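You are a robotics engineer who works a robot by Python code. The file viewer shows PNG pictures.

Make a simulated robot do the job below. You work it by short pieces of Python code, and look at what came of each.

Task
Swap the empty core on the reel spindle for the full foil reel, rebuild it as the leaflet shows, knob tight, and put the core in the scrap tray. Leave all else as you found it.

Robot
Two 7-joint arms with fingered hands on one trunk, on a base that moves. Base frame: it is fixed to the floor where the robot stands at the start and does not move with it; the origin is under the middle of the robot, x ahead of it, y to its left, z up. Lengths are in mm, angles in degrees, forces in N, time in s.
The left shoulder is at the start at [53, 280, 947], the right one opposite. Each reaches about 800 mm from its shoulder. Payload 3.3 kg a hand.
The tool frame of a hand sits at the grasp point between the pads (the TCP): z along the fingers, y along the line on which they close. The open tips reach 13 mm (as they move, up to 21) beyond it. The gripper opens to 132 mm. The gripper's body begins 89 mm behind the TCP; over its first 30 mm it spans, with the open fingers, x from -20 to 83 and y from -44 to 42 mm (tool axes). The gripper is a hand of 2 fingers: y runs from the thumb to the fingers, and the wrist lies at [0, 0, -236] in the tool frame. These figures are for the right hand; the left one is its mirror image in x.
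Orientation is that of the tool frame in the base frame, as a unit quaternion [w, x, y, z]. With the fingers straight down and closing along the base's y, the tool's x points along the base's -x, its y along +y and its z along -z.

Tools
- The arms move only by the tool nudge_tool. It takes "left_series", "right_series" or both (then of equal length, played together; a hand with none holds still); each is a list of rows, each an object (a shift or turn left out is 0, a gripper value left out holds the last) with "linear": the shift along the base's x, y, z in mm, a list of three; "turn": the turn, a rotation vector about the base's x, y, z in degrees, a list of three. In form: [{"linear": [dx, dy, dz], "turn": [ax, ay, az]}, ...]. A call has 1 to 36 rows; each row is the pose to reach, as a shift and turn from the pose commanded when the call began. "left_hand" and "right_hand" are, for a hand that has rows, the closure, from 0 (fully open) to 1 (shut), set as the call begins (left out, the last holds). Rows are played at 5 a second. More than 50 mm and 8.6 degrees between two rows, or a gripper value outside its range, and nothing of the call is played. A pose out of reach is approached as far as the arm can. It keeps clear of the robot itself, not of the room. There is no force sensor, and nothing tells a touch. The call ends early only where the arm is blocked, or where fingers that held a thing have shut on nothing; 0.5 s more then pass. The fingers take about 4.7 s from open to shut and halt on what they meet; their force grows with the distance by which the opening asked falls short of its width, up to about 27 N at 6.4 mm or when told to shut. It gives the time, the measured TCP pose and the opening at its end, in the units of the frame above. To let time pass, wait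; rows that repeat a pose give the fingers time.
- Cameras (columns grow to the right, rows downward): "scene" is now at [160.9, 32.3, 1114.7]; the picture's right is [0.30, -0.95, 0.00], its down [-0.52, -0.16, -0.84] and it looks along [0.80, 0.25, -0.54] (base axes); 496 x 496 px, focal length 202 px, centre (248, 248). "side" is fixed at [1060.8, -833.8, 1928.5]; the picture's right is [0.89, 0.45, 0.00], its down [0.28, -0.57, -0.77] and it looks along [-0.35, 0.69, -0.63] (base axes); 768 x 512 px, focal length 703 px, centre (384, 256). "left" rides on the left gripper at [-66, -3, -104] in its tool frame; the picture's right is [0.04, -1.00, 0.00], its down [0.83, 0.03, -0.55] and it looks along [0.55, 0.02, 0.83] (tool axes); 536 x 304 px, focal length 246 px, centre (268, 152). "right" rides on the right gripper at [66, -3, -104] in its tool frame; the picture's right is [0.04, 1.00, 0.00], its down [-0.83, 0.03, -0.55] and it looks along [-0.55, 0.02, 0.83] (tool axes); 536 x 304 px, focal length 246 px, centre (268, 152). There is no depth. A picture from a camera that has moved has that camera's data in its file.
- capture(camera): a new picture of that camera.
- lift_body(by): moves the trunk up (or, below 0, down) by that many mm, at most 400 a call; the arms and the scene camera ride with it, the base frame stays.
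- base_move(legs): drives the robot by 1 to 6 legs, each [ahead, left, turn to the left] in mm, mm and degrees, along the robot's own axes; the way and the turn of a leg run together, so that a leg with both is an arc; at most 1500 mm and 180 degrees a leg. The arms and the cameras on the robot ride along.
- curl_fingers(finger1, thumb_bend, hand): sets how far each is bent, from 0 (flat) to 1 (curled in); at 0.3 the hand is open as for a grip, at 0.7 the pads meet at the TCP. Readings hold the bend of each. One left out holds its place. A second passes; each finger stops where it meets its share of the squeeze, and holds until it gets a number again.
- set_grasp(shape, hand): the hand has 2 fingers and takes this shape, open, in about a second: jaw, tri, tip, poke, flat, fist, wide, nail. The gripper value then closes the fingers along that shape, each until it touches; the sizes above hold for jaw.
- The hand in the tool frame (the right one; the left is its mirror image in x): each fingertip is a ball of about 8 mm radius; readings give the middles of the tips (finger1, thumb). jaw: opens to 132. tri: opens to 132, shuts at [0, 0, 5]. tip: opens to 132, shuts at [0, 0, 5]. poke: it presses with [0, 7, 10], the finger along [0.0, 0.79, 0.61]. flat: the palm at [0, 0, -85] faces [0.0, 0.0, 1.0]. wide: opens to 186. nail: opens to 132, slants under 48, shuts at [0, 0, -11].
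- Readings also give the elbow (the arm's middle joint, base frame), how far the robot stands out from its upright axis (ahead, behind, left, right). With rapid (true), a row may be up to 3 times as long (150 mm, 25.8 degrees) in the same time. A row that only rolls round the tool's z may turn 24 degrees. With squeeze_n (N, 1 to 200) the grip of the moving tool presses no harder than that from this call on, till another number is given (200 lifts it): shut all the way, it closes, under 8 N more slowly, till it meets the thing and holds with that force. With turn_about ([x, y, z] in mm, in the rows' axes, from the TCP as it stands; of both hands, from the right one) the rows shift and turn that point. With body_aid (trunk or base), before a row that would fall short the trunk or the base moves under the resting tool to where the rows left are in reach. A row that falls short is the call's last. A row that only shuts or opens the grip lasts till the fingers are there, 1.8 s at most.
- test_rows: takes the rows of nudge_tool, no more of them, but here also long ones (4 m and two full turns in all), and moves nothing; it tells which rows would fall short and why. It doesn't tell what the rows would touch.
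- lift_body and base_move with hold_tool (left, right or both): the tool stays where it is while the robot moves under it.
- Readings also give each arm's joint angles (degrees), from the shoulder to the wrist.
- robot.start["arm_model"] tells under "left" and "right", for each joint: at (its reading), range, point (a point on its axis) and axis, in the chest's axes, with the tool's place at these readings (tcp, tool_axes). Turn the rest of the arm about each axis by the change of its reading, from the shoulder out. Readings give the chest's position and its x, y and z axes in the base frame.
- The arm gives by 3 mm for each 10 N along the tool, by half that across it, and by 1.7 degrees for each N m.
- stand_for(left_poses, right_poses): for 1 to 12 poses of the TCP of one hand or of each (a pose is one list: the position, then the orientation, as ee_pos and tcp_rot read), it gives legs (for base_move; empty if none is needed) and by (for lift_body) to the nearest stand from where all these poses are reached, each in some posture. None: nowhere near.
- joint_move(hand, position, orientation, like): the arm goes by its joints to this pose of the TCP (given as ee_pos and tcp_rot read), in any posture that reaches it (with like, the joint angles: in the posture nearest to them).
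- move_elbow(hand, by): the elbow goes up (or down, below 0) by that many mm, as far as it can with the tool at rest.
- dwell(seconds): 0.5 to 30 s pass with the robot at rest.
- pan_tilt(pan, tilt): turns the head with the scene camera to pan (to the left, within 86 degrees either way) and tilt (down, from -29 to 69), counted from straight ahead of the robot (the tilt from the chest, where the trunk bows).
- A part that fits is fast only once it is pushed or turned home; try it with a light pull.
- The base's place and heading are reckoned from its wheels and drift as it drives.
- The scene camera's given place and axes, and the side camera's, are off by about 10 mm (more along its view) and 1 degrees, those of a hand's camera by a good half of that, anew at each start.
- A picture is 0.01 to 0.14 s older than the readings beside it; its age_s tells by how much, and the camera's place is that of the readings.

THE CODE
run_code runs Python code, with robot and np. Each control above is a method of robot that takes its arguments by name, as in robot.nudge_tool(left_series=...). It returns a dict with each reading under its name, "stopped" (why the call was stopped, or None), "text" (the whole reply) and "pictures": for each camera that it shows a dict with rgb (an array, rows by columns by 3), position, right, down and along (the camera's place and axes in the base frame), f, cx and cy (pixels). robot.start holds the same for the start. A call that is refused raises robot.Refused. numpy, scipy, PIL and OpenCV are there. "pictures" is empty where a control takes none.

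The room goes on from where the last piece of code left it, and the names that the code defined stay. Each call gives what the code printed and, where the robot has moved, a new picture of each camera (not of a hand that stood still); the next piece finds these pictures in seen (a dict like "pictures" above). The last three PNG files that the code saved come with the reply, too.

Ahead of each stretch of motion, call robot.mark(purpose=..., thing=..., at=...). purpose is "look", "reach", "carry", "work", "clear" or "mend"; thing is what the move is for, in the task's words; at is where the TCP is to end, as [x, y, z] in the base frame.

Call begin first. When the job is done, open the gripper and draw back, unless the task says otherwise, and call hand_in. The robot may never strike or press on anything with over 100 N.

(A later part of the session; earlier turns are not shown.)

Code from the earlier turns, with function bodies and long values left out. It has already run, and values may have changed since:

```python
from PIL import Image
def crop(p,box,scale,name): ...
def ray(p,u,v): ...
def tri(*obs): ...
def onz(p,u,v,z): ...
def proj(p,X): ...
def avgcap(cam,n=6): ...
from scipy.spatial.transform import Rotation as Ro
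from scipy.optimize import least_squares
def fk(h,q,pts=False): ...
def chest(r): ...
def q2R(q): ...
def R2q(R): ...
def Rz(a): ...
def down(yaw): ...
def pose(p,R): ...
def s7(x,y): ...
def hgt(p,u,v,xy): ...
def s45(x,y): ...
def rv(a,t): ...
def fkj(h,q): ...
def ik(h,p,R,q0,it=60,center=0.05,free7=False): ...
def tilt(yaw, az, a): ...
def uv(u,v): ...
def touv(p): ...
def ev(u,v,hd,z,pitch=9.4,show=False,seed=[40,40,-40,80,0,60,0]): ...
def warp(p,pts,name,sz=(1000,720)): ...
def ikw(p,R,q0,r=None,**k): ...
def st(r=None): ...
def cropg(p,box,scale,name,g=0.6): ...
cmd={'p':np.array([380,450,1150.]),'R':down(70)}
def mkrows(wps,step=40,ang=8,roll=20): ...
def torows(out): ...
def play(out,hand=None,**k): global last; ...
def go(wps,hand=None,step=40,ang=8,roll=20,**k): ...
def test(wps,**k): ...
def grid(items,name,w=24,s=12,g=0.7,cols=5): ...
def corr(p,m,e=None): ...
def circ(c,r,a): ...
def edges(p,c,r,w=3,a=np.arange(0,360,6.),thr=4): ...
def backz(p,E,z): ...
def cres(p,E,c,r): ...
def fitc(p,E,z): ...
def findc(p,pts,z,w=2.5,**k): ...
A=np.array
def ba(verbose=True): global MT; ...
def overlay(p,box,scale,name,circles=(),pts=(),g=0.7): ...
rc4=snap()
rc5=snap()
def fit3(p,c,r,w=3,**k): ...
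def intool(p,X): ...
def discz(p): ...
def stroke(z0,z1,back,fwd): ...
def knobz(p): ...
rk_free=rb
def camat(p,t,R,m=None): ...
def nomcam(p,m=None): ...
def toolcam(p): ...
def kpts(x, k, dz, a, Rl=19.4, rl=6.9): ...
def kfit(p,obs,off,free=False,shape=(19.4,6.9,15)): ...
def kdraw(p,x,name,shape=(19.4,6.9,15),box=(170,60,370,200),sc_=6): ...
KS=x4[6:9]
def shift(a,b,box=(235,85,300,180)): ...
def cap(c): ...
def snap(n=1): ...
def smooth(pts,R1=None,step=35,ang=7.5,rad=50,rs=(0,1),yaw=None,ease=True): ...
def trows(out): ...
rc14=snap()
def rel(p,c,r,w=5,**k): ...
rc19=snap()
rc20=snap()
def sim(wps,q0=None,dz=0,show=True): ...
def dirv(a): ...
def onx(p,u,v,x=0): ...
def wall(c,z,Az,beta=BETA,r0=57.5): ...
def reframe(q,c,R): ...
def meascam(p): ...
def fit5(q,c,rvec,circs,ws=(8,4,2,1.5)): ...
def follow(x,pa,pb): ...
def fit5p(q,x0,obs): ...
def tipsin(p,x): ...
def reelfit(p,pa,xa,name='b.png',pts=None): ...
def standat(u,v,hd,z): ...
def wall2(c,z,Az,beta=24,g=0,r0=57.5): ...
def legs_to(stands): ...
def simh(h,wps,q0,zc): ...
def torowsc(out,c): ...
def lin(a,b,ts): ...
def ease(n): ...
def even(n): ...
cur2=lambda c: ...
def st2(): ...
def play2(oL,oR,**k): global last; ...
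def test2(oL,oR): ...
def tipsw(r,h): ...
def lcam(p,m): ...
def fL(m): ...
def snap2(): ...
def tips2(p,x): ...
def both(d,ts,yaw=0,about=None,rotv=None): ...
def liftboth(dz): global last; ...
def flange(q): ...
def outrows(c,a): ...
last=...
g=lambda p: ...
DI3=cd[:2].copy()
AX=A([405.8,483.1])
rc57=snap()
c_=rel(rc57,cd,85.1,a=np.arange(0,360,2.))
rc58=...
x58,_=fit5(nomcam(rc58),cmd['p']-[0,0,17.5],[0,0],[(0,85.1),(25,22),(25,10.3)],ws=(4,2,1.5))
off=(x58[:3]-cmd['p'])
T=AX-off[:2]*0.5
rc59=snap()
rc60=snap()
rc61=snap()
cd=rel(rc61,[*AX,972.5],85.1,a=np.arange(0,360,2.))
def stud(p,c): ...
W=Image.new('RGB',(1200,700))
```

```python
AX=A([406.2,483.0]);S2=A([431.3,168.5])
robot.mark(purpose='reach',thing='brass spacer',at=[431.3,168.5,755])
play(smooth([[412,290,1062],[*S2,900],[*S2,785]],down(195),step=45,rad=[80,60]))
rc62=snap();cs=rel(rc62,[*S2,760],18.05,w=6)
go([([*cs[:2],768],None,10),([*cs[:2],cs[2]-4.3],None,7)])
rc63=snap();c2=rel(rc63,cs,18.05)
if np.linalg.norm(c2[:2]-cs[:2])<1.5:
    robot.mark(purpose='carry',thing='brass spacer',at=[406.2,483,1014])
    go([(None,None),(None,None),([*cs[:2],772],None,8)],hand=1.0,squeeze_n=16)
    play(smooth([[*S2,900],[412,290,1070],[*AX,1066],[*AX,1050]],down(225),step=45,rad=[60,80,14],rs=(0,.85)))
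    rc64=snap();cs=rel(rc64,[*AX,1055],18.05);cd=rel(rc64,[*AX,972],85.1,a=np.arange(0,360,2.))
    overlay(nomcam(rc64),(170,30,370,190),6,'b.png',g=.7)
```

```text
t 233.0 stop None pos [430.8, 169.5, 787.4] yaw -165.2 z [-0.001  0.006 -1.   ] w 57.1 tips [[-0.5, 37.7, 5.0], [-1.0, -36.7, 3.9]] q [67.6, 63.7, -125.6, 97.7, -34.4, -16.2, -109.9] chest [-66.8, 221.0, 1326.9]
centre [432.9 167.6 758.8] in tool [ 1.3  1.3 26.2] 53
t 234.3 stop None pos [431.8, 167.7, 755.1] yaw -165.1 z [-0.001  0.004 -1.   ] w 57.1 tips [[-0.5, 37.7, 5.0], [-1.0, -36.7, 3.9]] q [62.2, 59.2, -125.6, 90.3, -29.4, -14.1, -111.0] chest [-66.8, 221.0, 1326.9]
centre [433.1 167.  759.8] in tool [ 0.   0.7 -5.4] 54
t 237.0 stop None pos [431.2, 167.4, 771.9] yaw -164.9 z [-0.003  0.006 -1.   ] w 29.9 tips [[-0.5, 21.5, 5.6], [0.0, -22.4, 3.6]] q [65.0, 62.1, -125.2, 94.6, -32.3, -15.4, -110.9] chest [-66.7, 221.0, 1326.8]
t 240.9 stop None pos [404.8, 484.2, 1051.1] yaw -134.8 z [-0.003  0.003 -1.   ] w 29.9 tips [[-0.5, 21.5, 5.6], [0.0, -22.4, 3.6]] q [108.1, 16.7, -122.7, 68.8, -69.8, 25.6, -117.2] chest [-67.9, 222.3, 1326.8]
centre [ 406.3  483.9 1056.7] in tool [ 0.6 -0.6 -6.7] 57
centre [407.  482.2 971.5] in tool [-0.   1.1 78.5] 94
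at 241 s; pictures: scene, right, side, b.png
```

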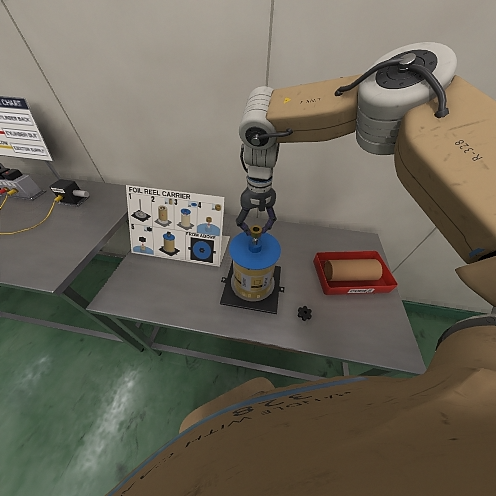

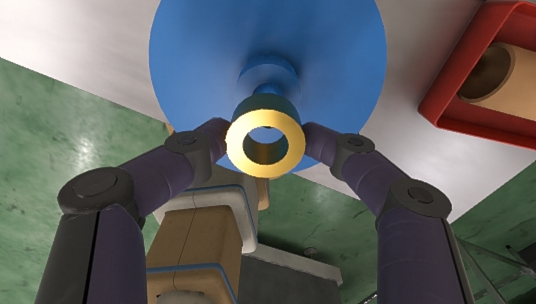

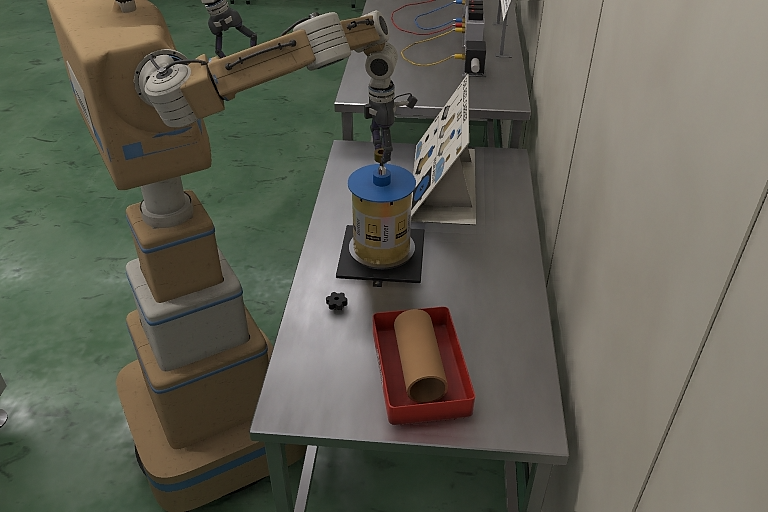

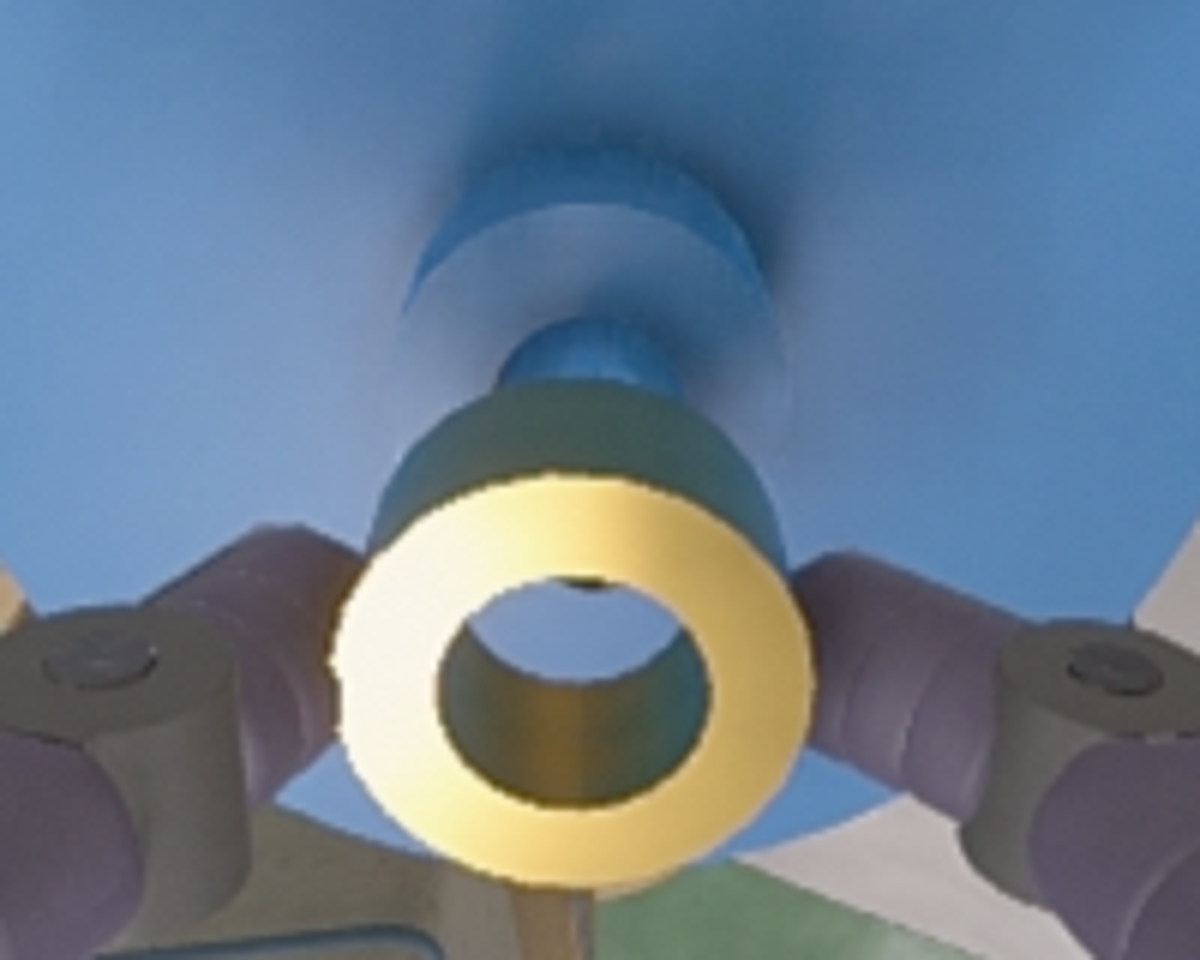

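```python
T=AX+[1.0,-1.2]
go([([*T,1045],None,6),([*T,1031],None,7)])
rc65=snap();cs=rel(rc65,[*T,1037],18.05);cd=rel(rc65,[*T,972],85.1,a=np.arange(0,360,2.))
ty=cmd['R'][:,1];e=((cd-cs)@ty);print(e);T=T+ty[:2]*e*0.8
go([([*T,1019],None,3)])
if last['right_ee_pos'][2]-1019<3.3:
    robot.mark(purpose='work',thing='brass spacer',at=[float(T[0]),float(T[1]),1010.5])
    go([([*T,1010.5],None,3)])
rc66=snap();cs=rel(rc66,[*T,1016.5],18.05);cd=rel(rc66,[*T,970],85.1,a=np.arange(0,360,2.));print('spacer top over disc',cs[2]-cd[2],'before 46.4')
W=Image.new('RGB',(1200,700))
for i,p in enumerate((rc14,rc66)):W.paste(Image.fromarray(p['rgb']).crop((208,60,328,200)).resize((600,700),Image.BICUBIC),(600*i,0))
W.save('a.png')
```

```text
t 241.8 stop None pos [406.0, 482.3, 1031.2] yaw -134.8 z [-0.003  0.001 -1.   ] w 29.9 tips [[-0.5, 21.5, 5.6], [0.0, -22.4, 3.6]] q [105.8, 17.0, -123.1, 68.7, -68.1, 24.0, -117.0] chest [-67.9, 222.5, 1326.8]
centre [ 407.2  482.7 1037.7] in tool [ 0.6 -0.6 -6.7] 57
centre [406.1 483.2 972.1] in tool [ 0.2 -1.7 58.9] 103
-1.157652357775589
t 243.1 stop None pos [405.5, 481.7, 1018.0] yaw -134.8 z [-0.004  0.    -1.   ] w 29.9 tips [[-0.5, 21.5, 5.6], [0.0, -22.4, 3.6]] q [104.2, 16.9, -123.3, 68.3, -67.0, 22.9, -116.8] chest [-68.0, 222.4, 1326.8]
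t 243.9 stop None pos [406.6, 483.7, 1011.8] yaw -134.8 z [-0.004  0.    -1.   ] w 29.9 tips [[-0.5, 21.5, 5.6], [0.0, -22.4, 3.6]] q [103.3, 16.7, -123.4, 67.9, -66.3, 22.5, -116.8] chest [-68.2, 222.4, 1326.9]
centre [ 406.5  483.2 1017.4] in tool [ 0.5 -0.5 -6.9] 58
centre [406.6 482.9 970.9] in tool [ 0.3 -0.3 39.6] 102
spacer top over disc 46.47033678035018 before 46.4
at 244 s; pictures: scene, right, side, a.png
```

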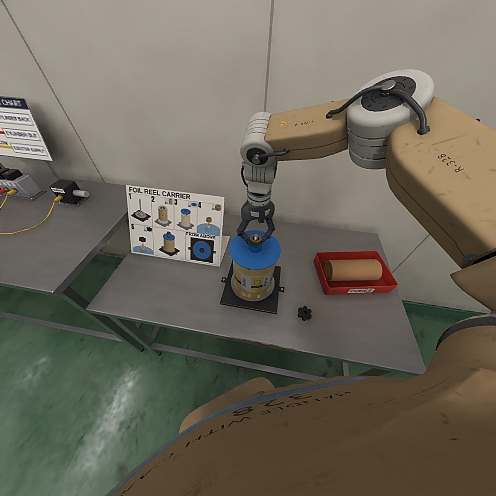

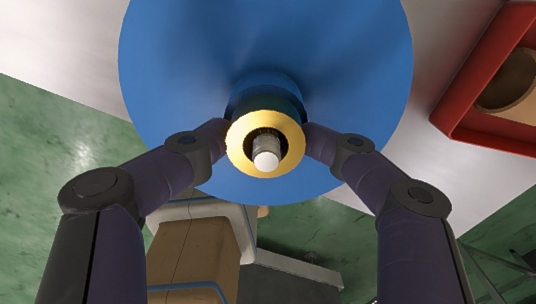

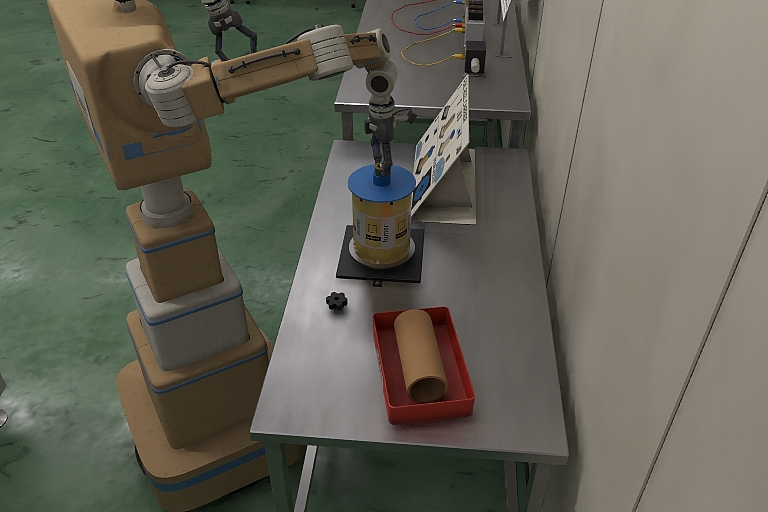

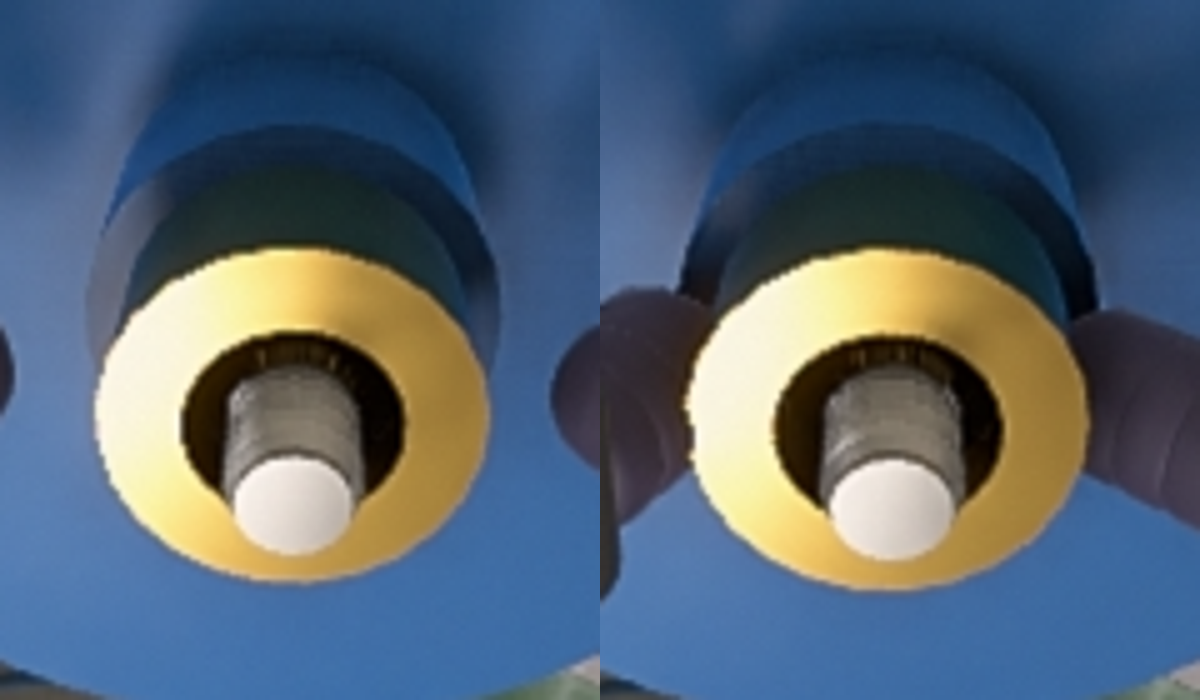

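```python
AX=A([406.5,482.8]);K2=A([398.8,254.8])
robot.mark(purpose='clear',thing='brass spacer',at=[406.5,482.8,1060])
go([(None,None),([*T,1022],None),([*T,1060],None,20)],hand=0.5)
robot.mark(purpose='reach',thing='knob',at=[398.8,254.8,760])
play(smooth([[400,290,1064],[*K2,790]],down(200),step=45,rad=80))
rc67=snap()
def kauto(p,x0,fixtilt=False,ws=(5,3,2,1.5)):
    q=toolcam(p);x=A(x0,float)
    parts=[(None,0,np.arange(0,360,15.))]+[(k,0,60*k+np.arange(-70,71,14.)) for k in range(6)]+[(k,1,60*k*0+np.arange(-56,57,14.)) for k in(0,1,5)]
    fr=lambda x:reframe(q,x[:3],Ro.from_rotvec(x[3:6],degrees=True).as_matrix())
    cc_=lambda k,b:(A([0,0,0.]),6.3) if k is None else (A([KS[0]*np.cos(k*np.pi/3),KS[0]*np.sin(k*np.pi/3),b*KS[2]]),KS[1])
    for w in ws:
        Es=[edges(fr(x),*cc_(k,b),w,a=a,thr=1.5) for k,b,a in parts]
        s=least_squares(lambda x:np.concatenate([cres(fr(x),E,*cc_(k,b)) for E,(k,b,a) in zip(Es,parts) if len(E)]+[x[3:5]*(30 if fixtilt else 0)]),x,loss='cauchy',f_scale=w/4);x=s.x
    print('knob in tool',x.round(1),(abs(s.fun)<.7).sum(),len(s.fun));return x
xk=kauto(rc67,[0,0,27,0,0,0],True);kdraw(rc67,xk,'a.png',KS,box=(170,40,370,180))
pk=cmd['p']+cmd['R']@xk[:3];print(pk)
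for p,z in((rc4,0.6),(rc5,-1),(rk_free,-3)):x=kauto(p,[0,0,z,0,0,-1]);print(discz(p)[0][2]-x[2])
```

```text
t 246.0 stop None pos [406.3, 483.0, 1062.1] yaw -134.8 z [-0.002  0.004 -1.   ] w 64.8 tips [[-0.5, 41.9, 5.1], [-0.3, -40.9, 3.5]] q [109.3, 17.0, -122.4, 69.2, -70.9, 26.3, -117.6] chest [-68.3, 222.2, 1326.9]
t 249.5 stop None pos [397.7, 254.5, 791.2] yaw -159.6 z [ 0.001  0.006 -1.   ] w 65.2 tips [[-0.5, 41.9, 5.1], [-0.3, -40.9, 3.5]] q [70.2, 49.2, -122.6, 95.2, -42.4, -17.0, -101.6] chest [-66.6, 222.6, 1329.2]
knob in tool [-0.1  0.8 27.3 -0.  -0.   0.5] 100 119
[398.99879415 253.99585905 762.74789774]
knob in tool [ 0.2 -0.2  0.4 -0.1  1.1 -1.3] 92 115
68.56751700437036
knob in tool [-0.6 -0.1 -0.1  0.   0.9 -1.2] 89 112
68.63612565987084
knob in tool [-0.7 -0.2 -2.2  0.6  1.   0. ] 92 115
80.56014563913713
at 249 s; pictures: scene, right, side, a.png
```

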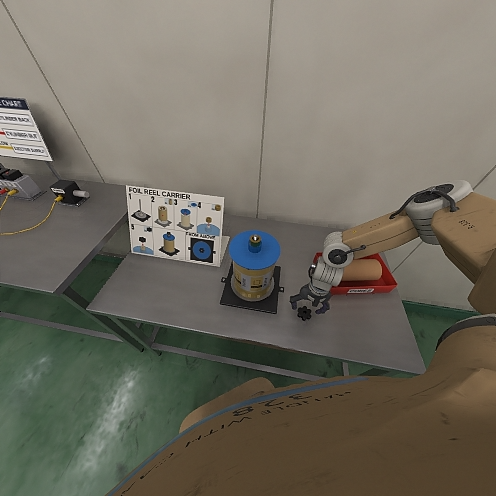

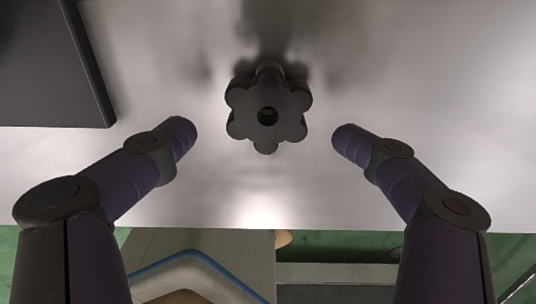

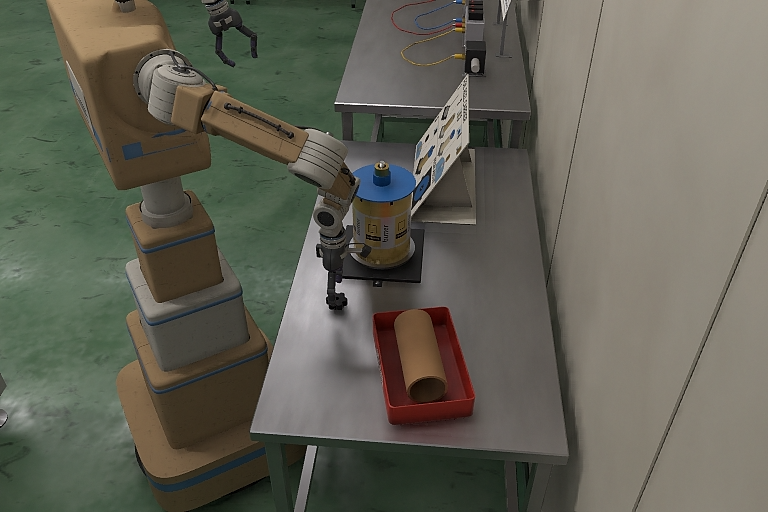

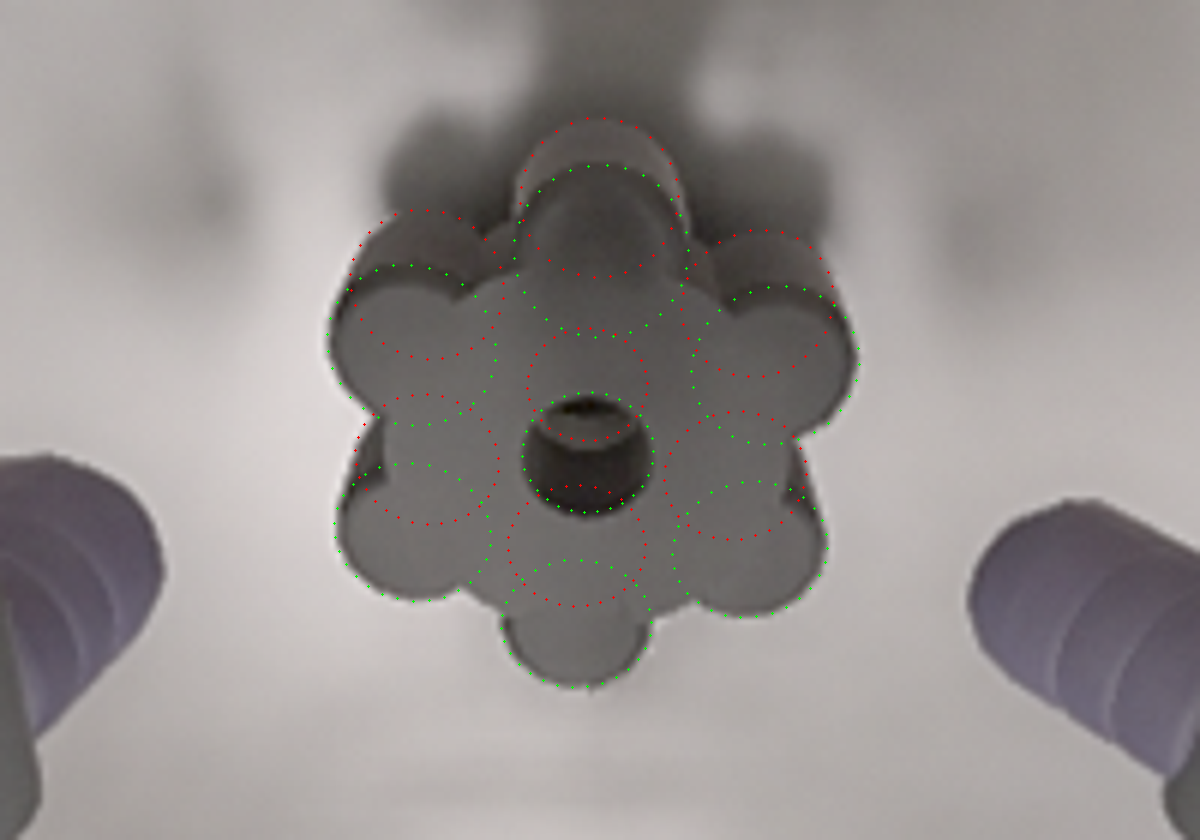

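```python
go([([*pk[:2],772],None,9),([*pk[:2],pk[2]-3],None,6.5)])
robot.mark(purpose='carry',thing='knob',at=[406.5,482.8,1045])
go([(None,None),(None,None),([*pk[:2],776],None,8)],hand=1.0,squeeze_n=200)
rc68=snap();xk=kauto(rc68,[0,0,-3,0,0,0])
o=smooth([[400,290,1075],[*AX,1072],[*AX,1053]],down(272),step=45,rad=[90,14],rs=(0,.9))
t=robot.test_rows(right_series=torows(o))['text'];print(t)
if t.startswith('every'):
    play(o)
    rc69=snap();xk=kauto(rc69,xk);cd=rel(rc69,[*AX,971.5],85.1,a=np.arange(0,360,2.));kdraw(rc69,xk,'a.png',KS,box=(170,40,370,200))
    cropg(cap('side'),(355,125,410,190),14,'c.png',0.5)
```

```text
t 251.0 stop None pos [397.2, 254.8, 759.8] yaw -159.6 z [-0.001  0.006 -1.   ] w 65.2 tips [[-0.5, 41.9, 5.1], [-0.3, -40.9, 3.5]] q [65.4, 45.9, -122.9, 88.2, -38.0, -15.7, -104.1] chest [-66.6, 222.6, 1329.2]
t 253.7 stop None pos [399.3, 254.5, 776.9] yaw -159.6 z [ 0.001  0.006 -1.   ] w 38.4 tips [[0.1, 26.0, 5.4], [-0.7, -26.7, 3.3]] q [67.9, 48.0, -122.5, 92.1, -40.4, -16.6, -103.1] chest [-66.6, 222.5, 1329.2]
knob in tool [-0.4 -0.5 -3.2 -0.2 -2.3 -0.1] 86 111
every row is in reach
right fingertips at the last pose, as now bent (base frame): [[431.0, 484.0, 1049.0], [378.0, 482.0, 1050.0]]
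t 256.9 stop None pos [405.0, 483.1, 1054.6] yaw -87.7 z [-0.006 -0.    -1.   ] w 37.6 tips [[-0.1, 25.8, 3.5], [-0.2, -25.7, 3.9]] q [109.7, 15.6, -126.3, 68.9, -67.2, 28.5, -163.0] chest [-67.9, 222.4, 1328.9]
knob in tool [-0.9 -0.1 -4.   0.1  0.8 -0. ] 94 117
centre [407.1 481.5 970.6] in tool [-1.3  0.6 82.4] 68
at 257 s; pictures: scene, right, side, a.png, c.png
```

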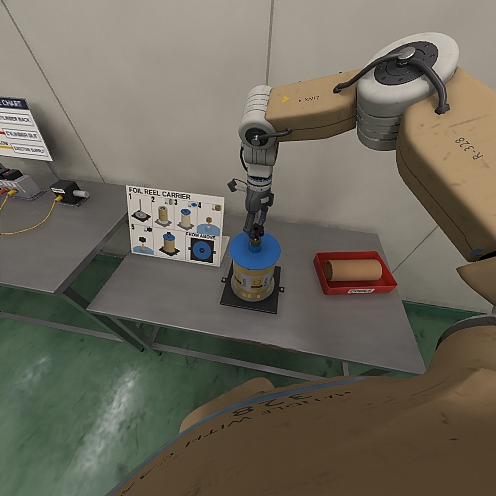

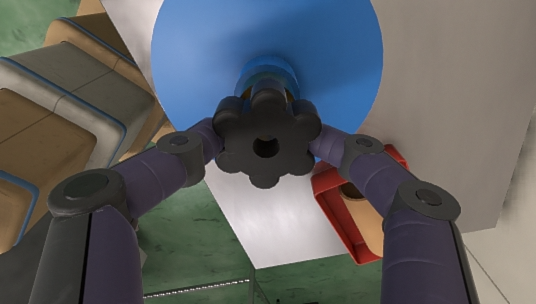

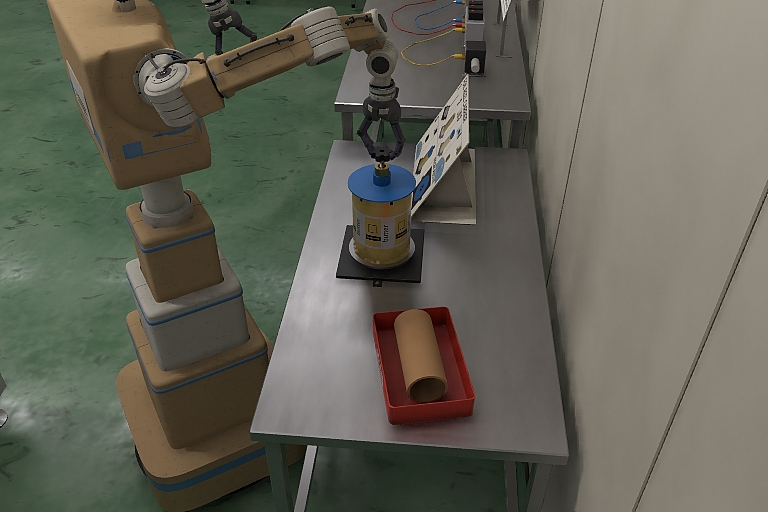

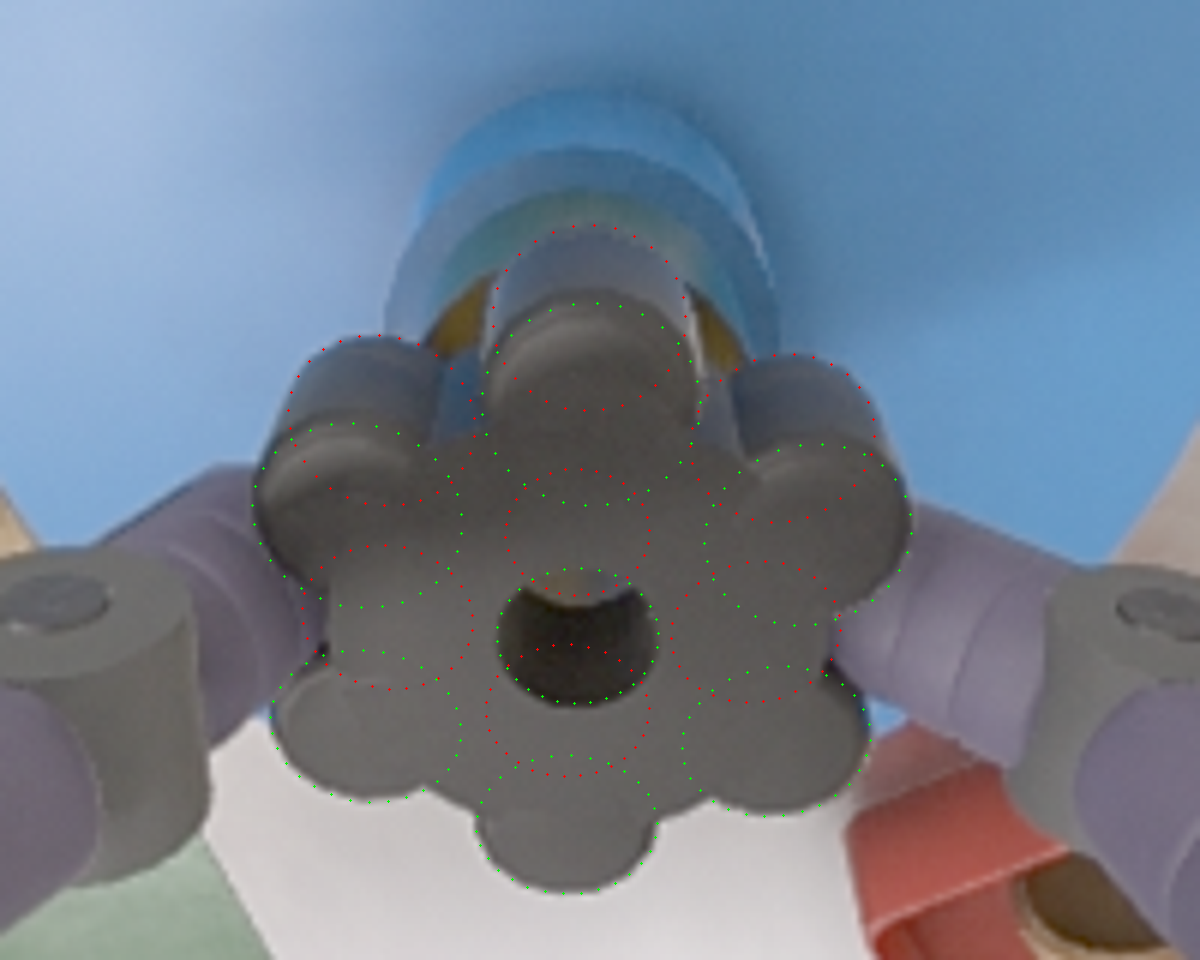

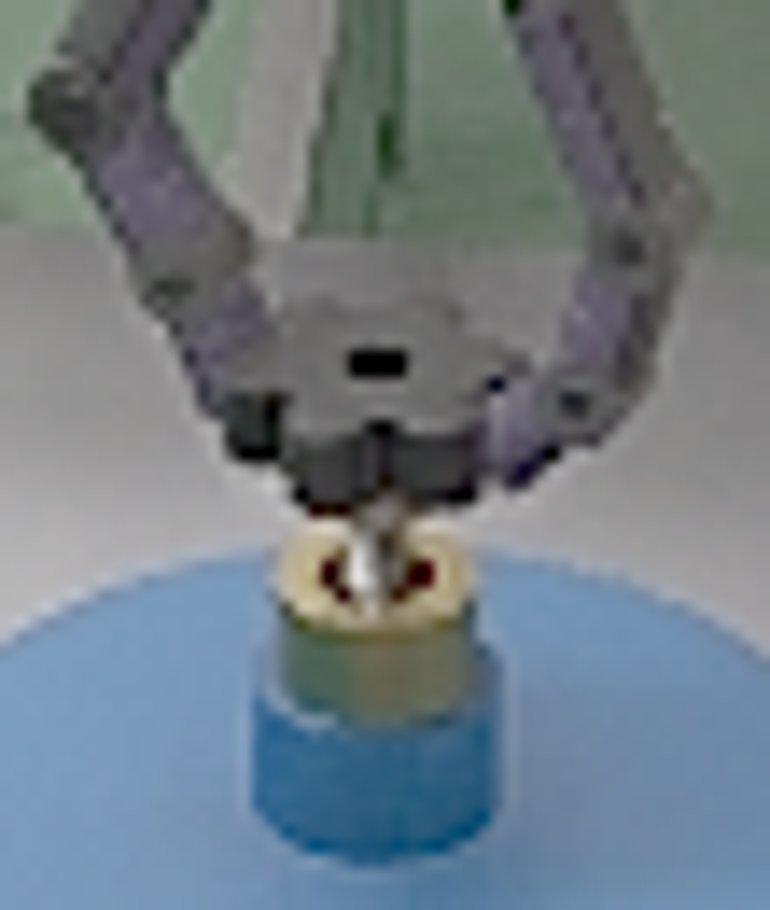

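```python
T=AX+[0.3,-0.4]
robot.mark(purpose='work',thing='knob',at=[float(T[0]),float(T[1]),1040.5])
go([([*T,1040.5],None,2.5)])
def kstate(name='a.png',x0=None):
    global xk
    p=snap();xk=kauto(p,xk if x0 is None else x0);q=nomcam(p);c,E=fit3(q,[*T,971.5+cmd['p'][2]+1-last['right_ee_pos'][2]],85.1,w=5,a=np.arange(0,360,2.))
    d=cmd['R'].T@(c-cmd['p']);print('disc in tool',d.round(1),'knob top over disc',round(d[2]-xk[2],1));kdraw(p,xk,name,KS,box=(170,40,370,200));return p
rc70=kstate()
cropg(cap('side'),(355,125,410,190),14,'c.png',0.5)
```

```text
t 258.5 stop None pos [407.3, 483.1, 1044.0] yaw -87.9 z [-0.004 -0.001 -1.   ] w 37.6 tips [[-0.1, 25.8, 3.5], [0.3, -25.2, 3.2]] q [108.4, 15.8, -126.5, 69.0, -66.2, 27.3, -162.6] chest [-68.1, 222.7, 1329.1]
knob in tool [-0.9  0.  -4.4  0.1  1.  -0.2] 97 113
disc in tool [-0.2 -0.2 71.6] knob top over disc 76.0
at 259 s; pictures: scene, right, side, a.png, c.png
```

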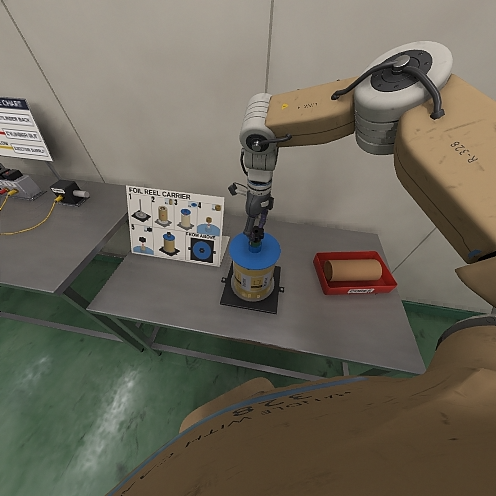

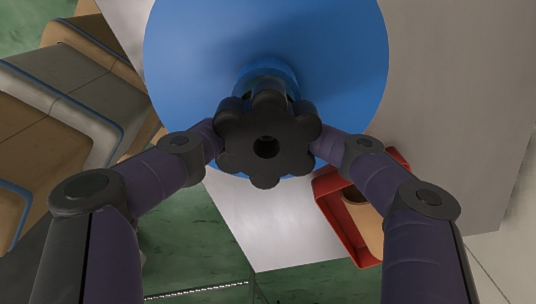

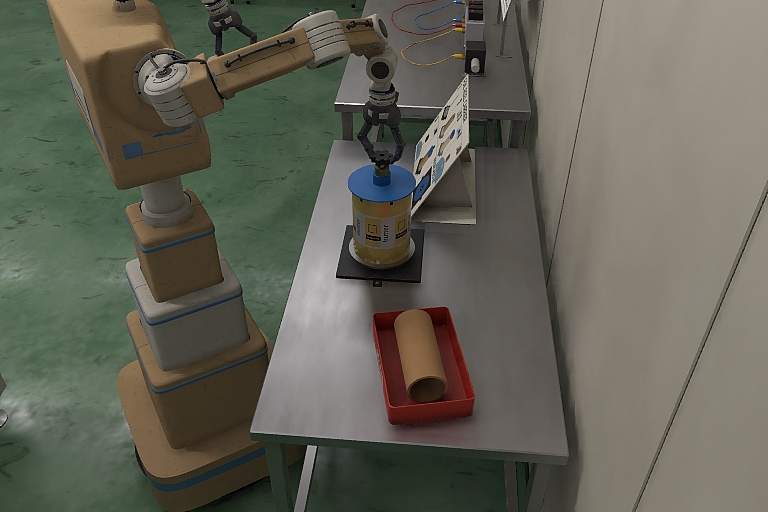

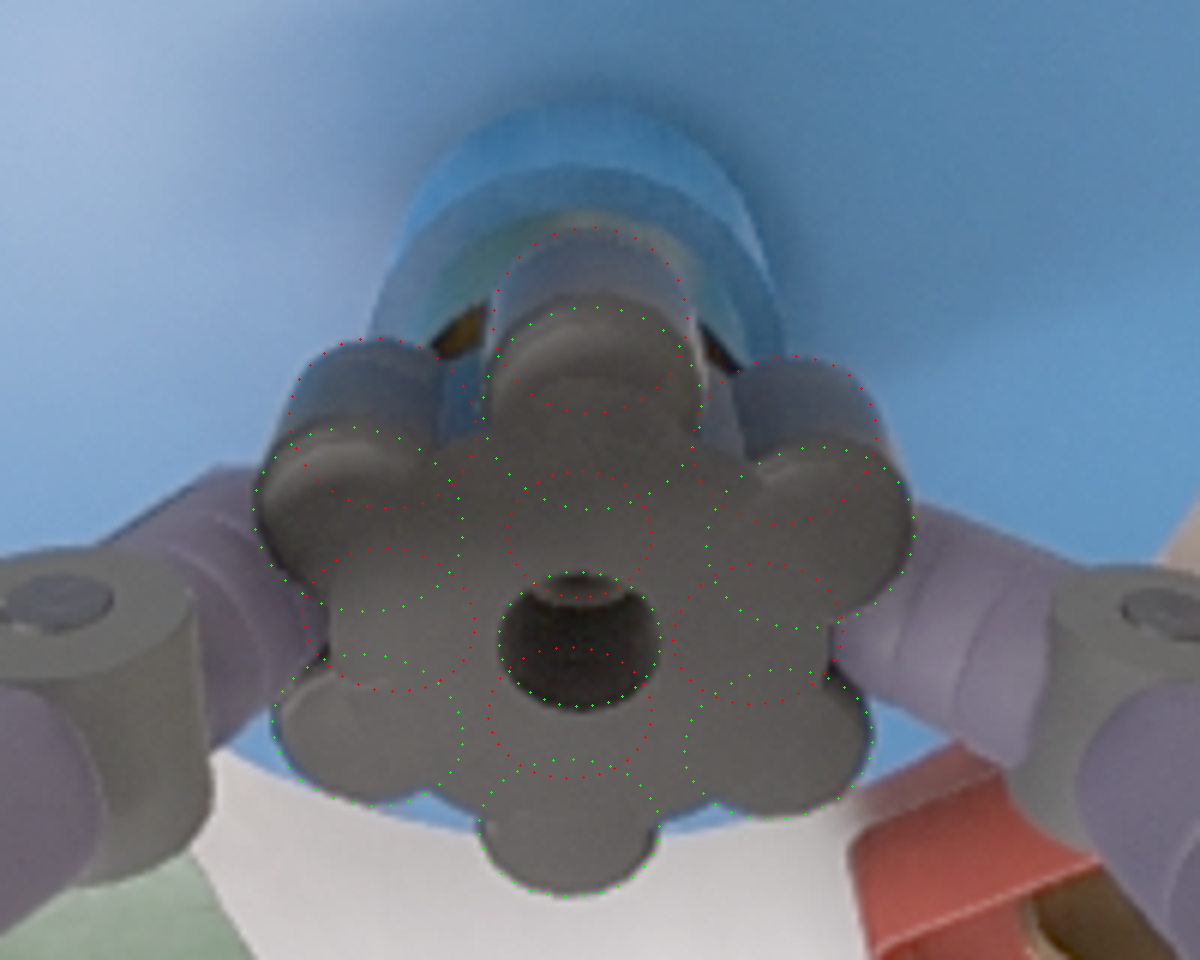

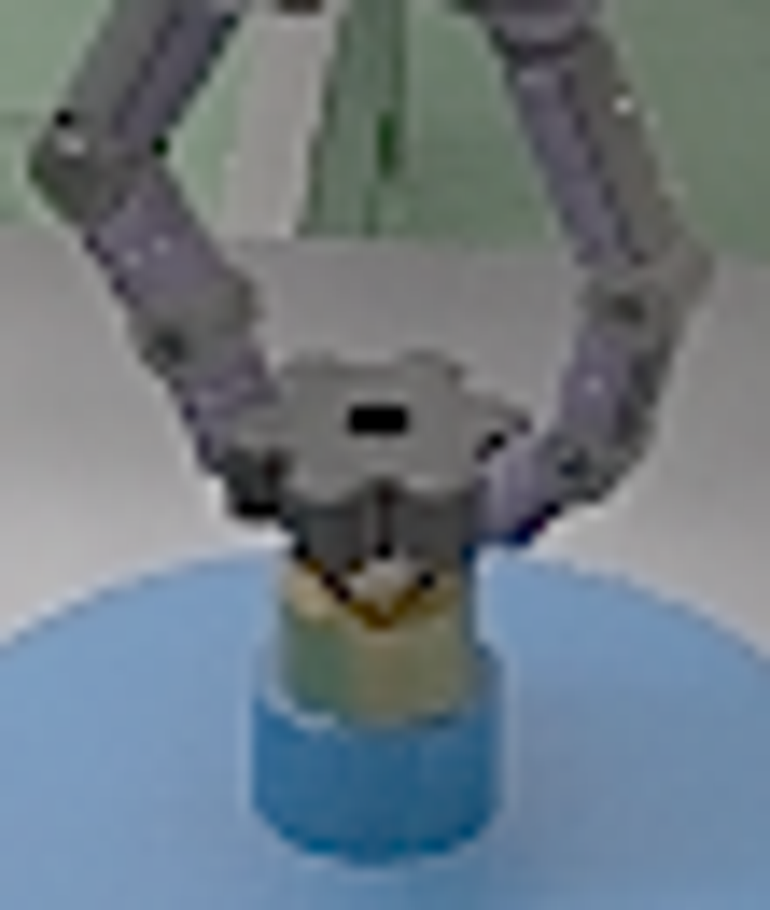

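```python
robot.mark(purpose='work',thing='knob',at=[float(T[0]),float(T[1]),1039.2])
go([(None,-30,40,15),([*T,1039.2],-270)],roll=22.5)
rc71=kstate()
cropg(cap('side'),(355,125,410,190),14,'c.png',0.5)
```

```text
t 261.8 stop None pos [406.8, 482.7, 1042.2] yaw -28.0 z [ 0.    -0.006 -1.   ] w 38.1 tips [[-0.2, 24.5, 3.8], [-0.1, -25.9, 4.3]] q [104.9, 16.6, -118.7, 65.6, -73.6, 22.6, 132.8] chest [-67.8, 222.1, 1328.5]
knob in tool [-1.1 -0.2 -4.3  0.5  1.1 -0.1] 101 116
disc in tool [ 0.4  0.2 70. ] knob top over disc 74.3
at 262 s; pictures: scene, right, side, a.png, c.png
```

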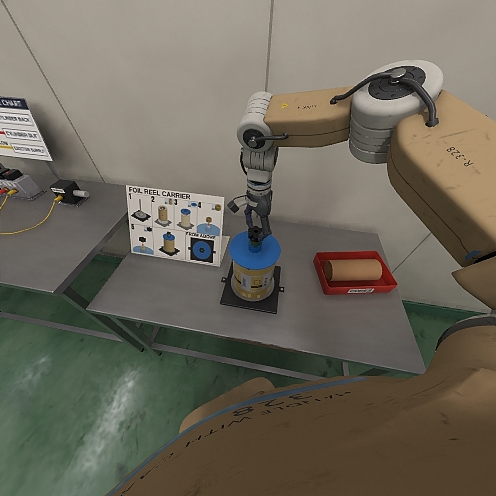

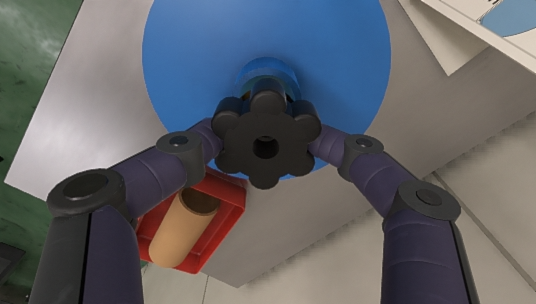

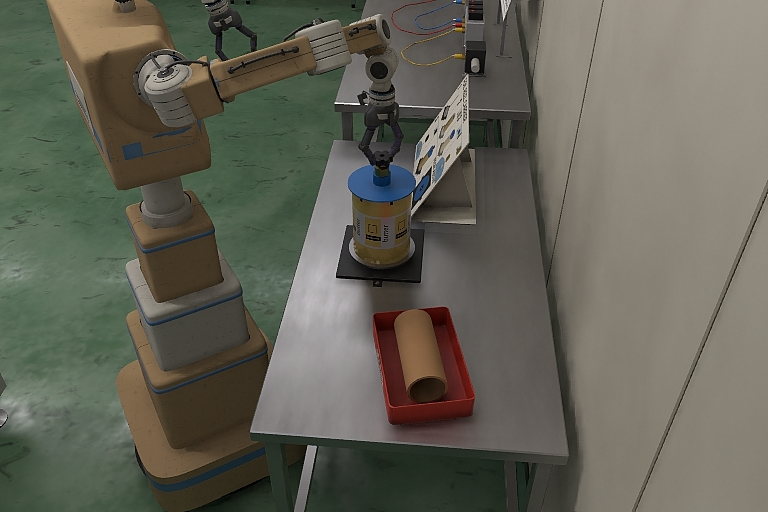

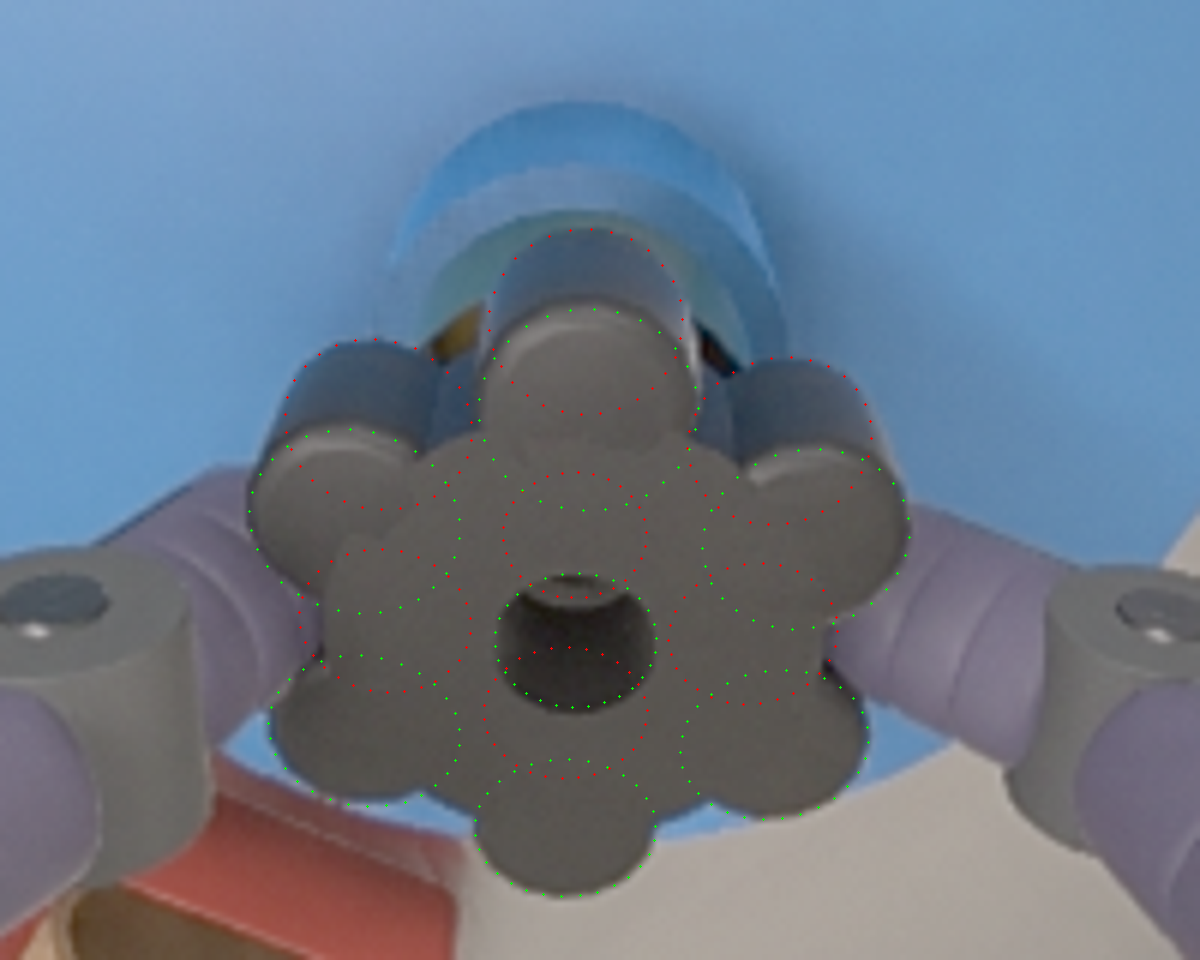

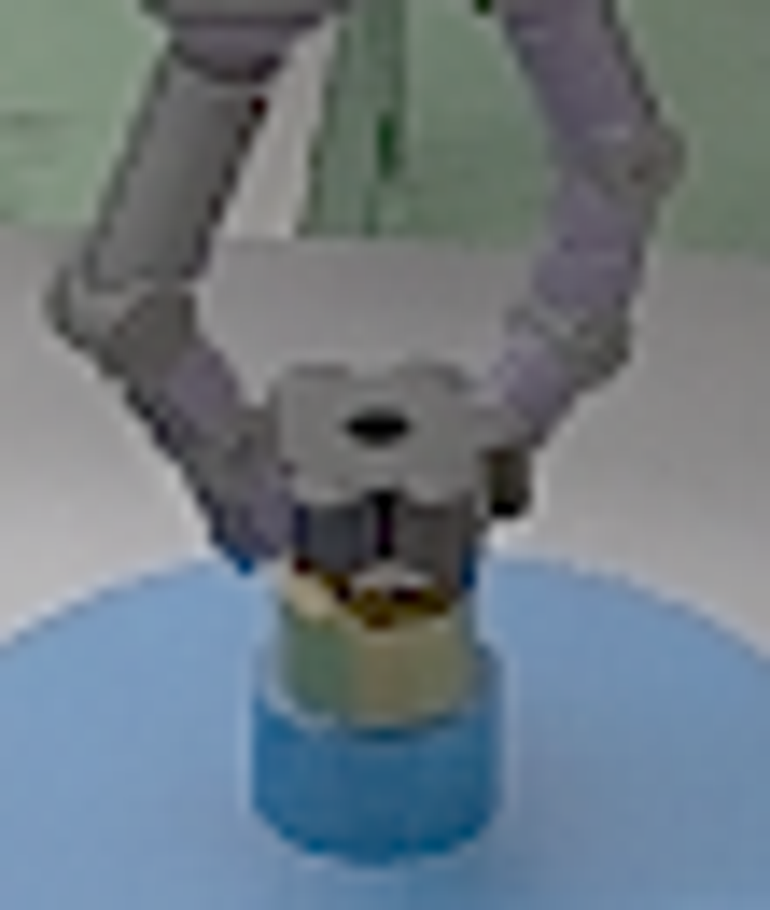

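```python
def cw(z0,z1,back,fwd):
    go([(None,None),([*T,z0],back)],hand=0.52,roll=23.5)
    go([(None,None),([*T,z1],-fwd)],hand=1.0,roll=23.5)
    return kstate(x0=[-0.7,0,-3.7,0,1,0])
robot.mark(purpose='work',thing='knob',at=[float(T[0]),float(T[1]),1036.6])
for z0 in(1041.5,1040.0,1038.6):
    rc72=cw(z0,z0-2,300,300)
    if last['stopped'] or abs(xk[5])>4 or abs(xk[3])>3:break
```

```text
t 266.4 stop None pos [405.5, 481.6, 1041.7] yaw -88.1 z [-0.003 -0.003 -1.   ] w 63.6 tips [[0.3, 40.2, 5.0], [-0.4, -40.0, 4.7]] q [111.5, 14.5, -133.8, 72.3, -58.6, 30.8, -157.4] chest [-67.4, 224.0, 1328.9]
t 270.9 stop None pos [405.9, 482.5, 1040.5] yaw -28.2 z [-0.    -0.008 -1.   ] w 37.5 tips [[-0.2, 26.1, 4.7], [0.2, -25.6, 3.5]] q [104.1, 17.0, -117.4, 65.8, -74.2, 21.4, 132.8] chest [-67.1, 222.6, 1328.4]
knob in tool [-1.  -0.  -5.5  0.2  1.1 -0.3] 100 117
disc in tool [ 0.3  0.4 67.5] knob top over disc 73.0
t 275.0 stop None pos [405.0, 481.7, 1040.9] yaw -88.1 z [-0.001 -0.001 -1.   ] w 64.0 tips [[-0.4, 40.0, 5.2], [0.1, -39.5, 5.1]] q [111.7, 14.3, -134.7, 72.7, -57.6, 30.8, -156.7] chest [-68.1, 221.9, 1329.9]
t 279.3 stop None pos [406.2, 482.5, 1038.2] yaw -28.2 z [ 0.  0. -1.] w 35.1 tips [[0.0, 25.9, 5.1], [-0.1, -23.7, 4.4]] q [104.2, 17.8, -117.7, 67.2, -73.1, 21.0, 133.8] chest [-66.7, 222.2, 1328.7]
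knob in tool [-1.   0.7 -5.8  0.3  1.  -0.3] 101 115
disc in tool [ 0.   0.7 65.7] knob top over disc 71.5
t 283.4 stop None pos [407.1, 483.7, 1040.4] yaw -87.7 z [-0.001 -0.004 -1.   ] w 64.1 tips [[0.4, 40.4, 4.6], [-0.4, -39.9, 4.7]] q [112.2, 13.7, -136.5, 72.8, -55.8, 31.9, -156.0] chest [-68.2, 221.8, 1328.1]
t 287.7 stop None pos [405.9, 481.7, 1036.9] yaw -28.1 z [-0.001 -0.006 -1.   ] w 36.9 tips [[0.4, 26.3, 5.6], [0.6, -24.4, 3.9]] q [104.8, 17.0, -119.4, 66.9, -72.3, 22.4, 134.1] chest [-66.8, 223.1, 1327.6]
knob in tool [-0.9  0.2 -5.4  0.4  1.1 -0.1] 105 118
disc in tool [ 0.4  0.6 64.6] knob top over disc 70.0
at 288 s; pictures: scene, right, side, a.png
```

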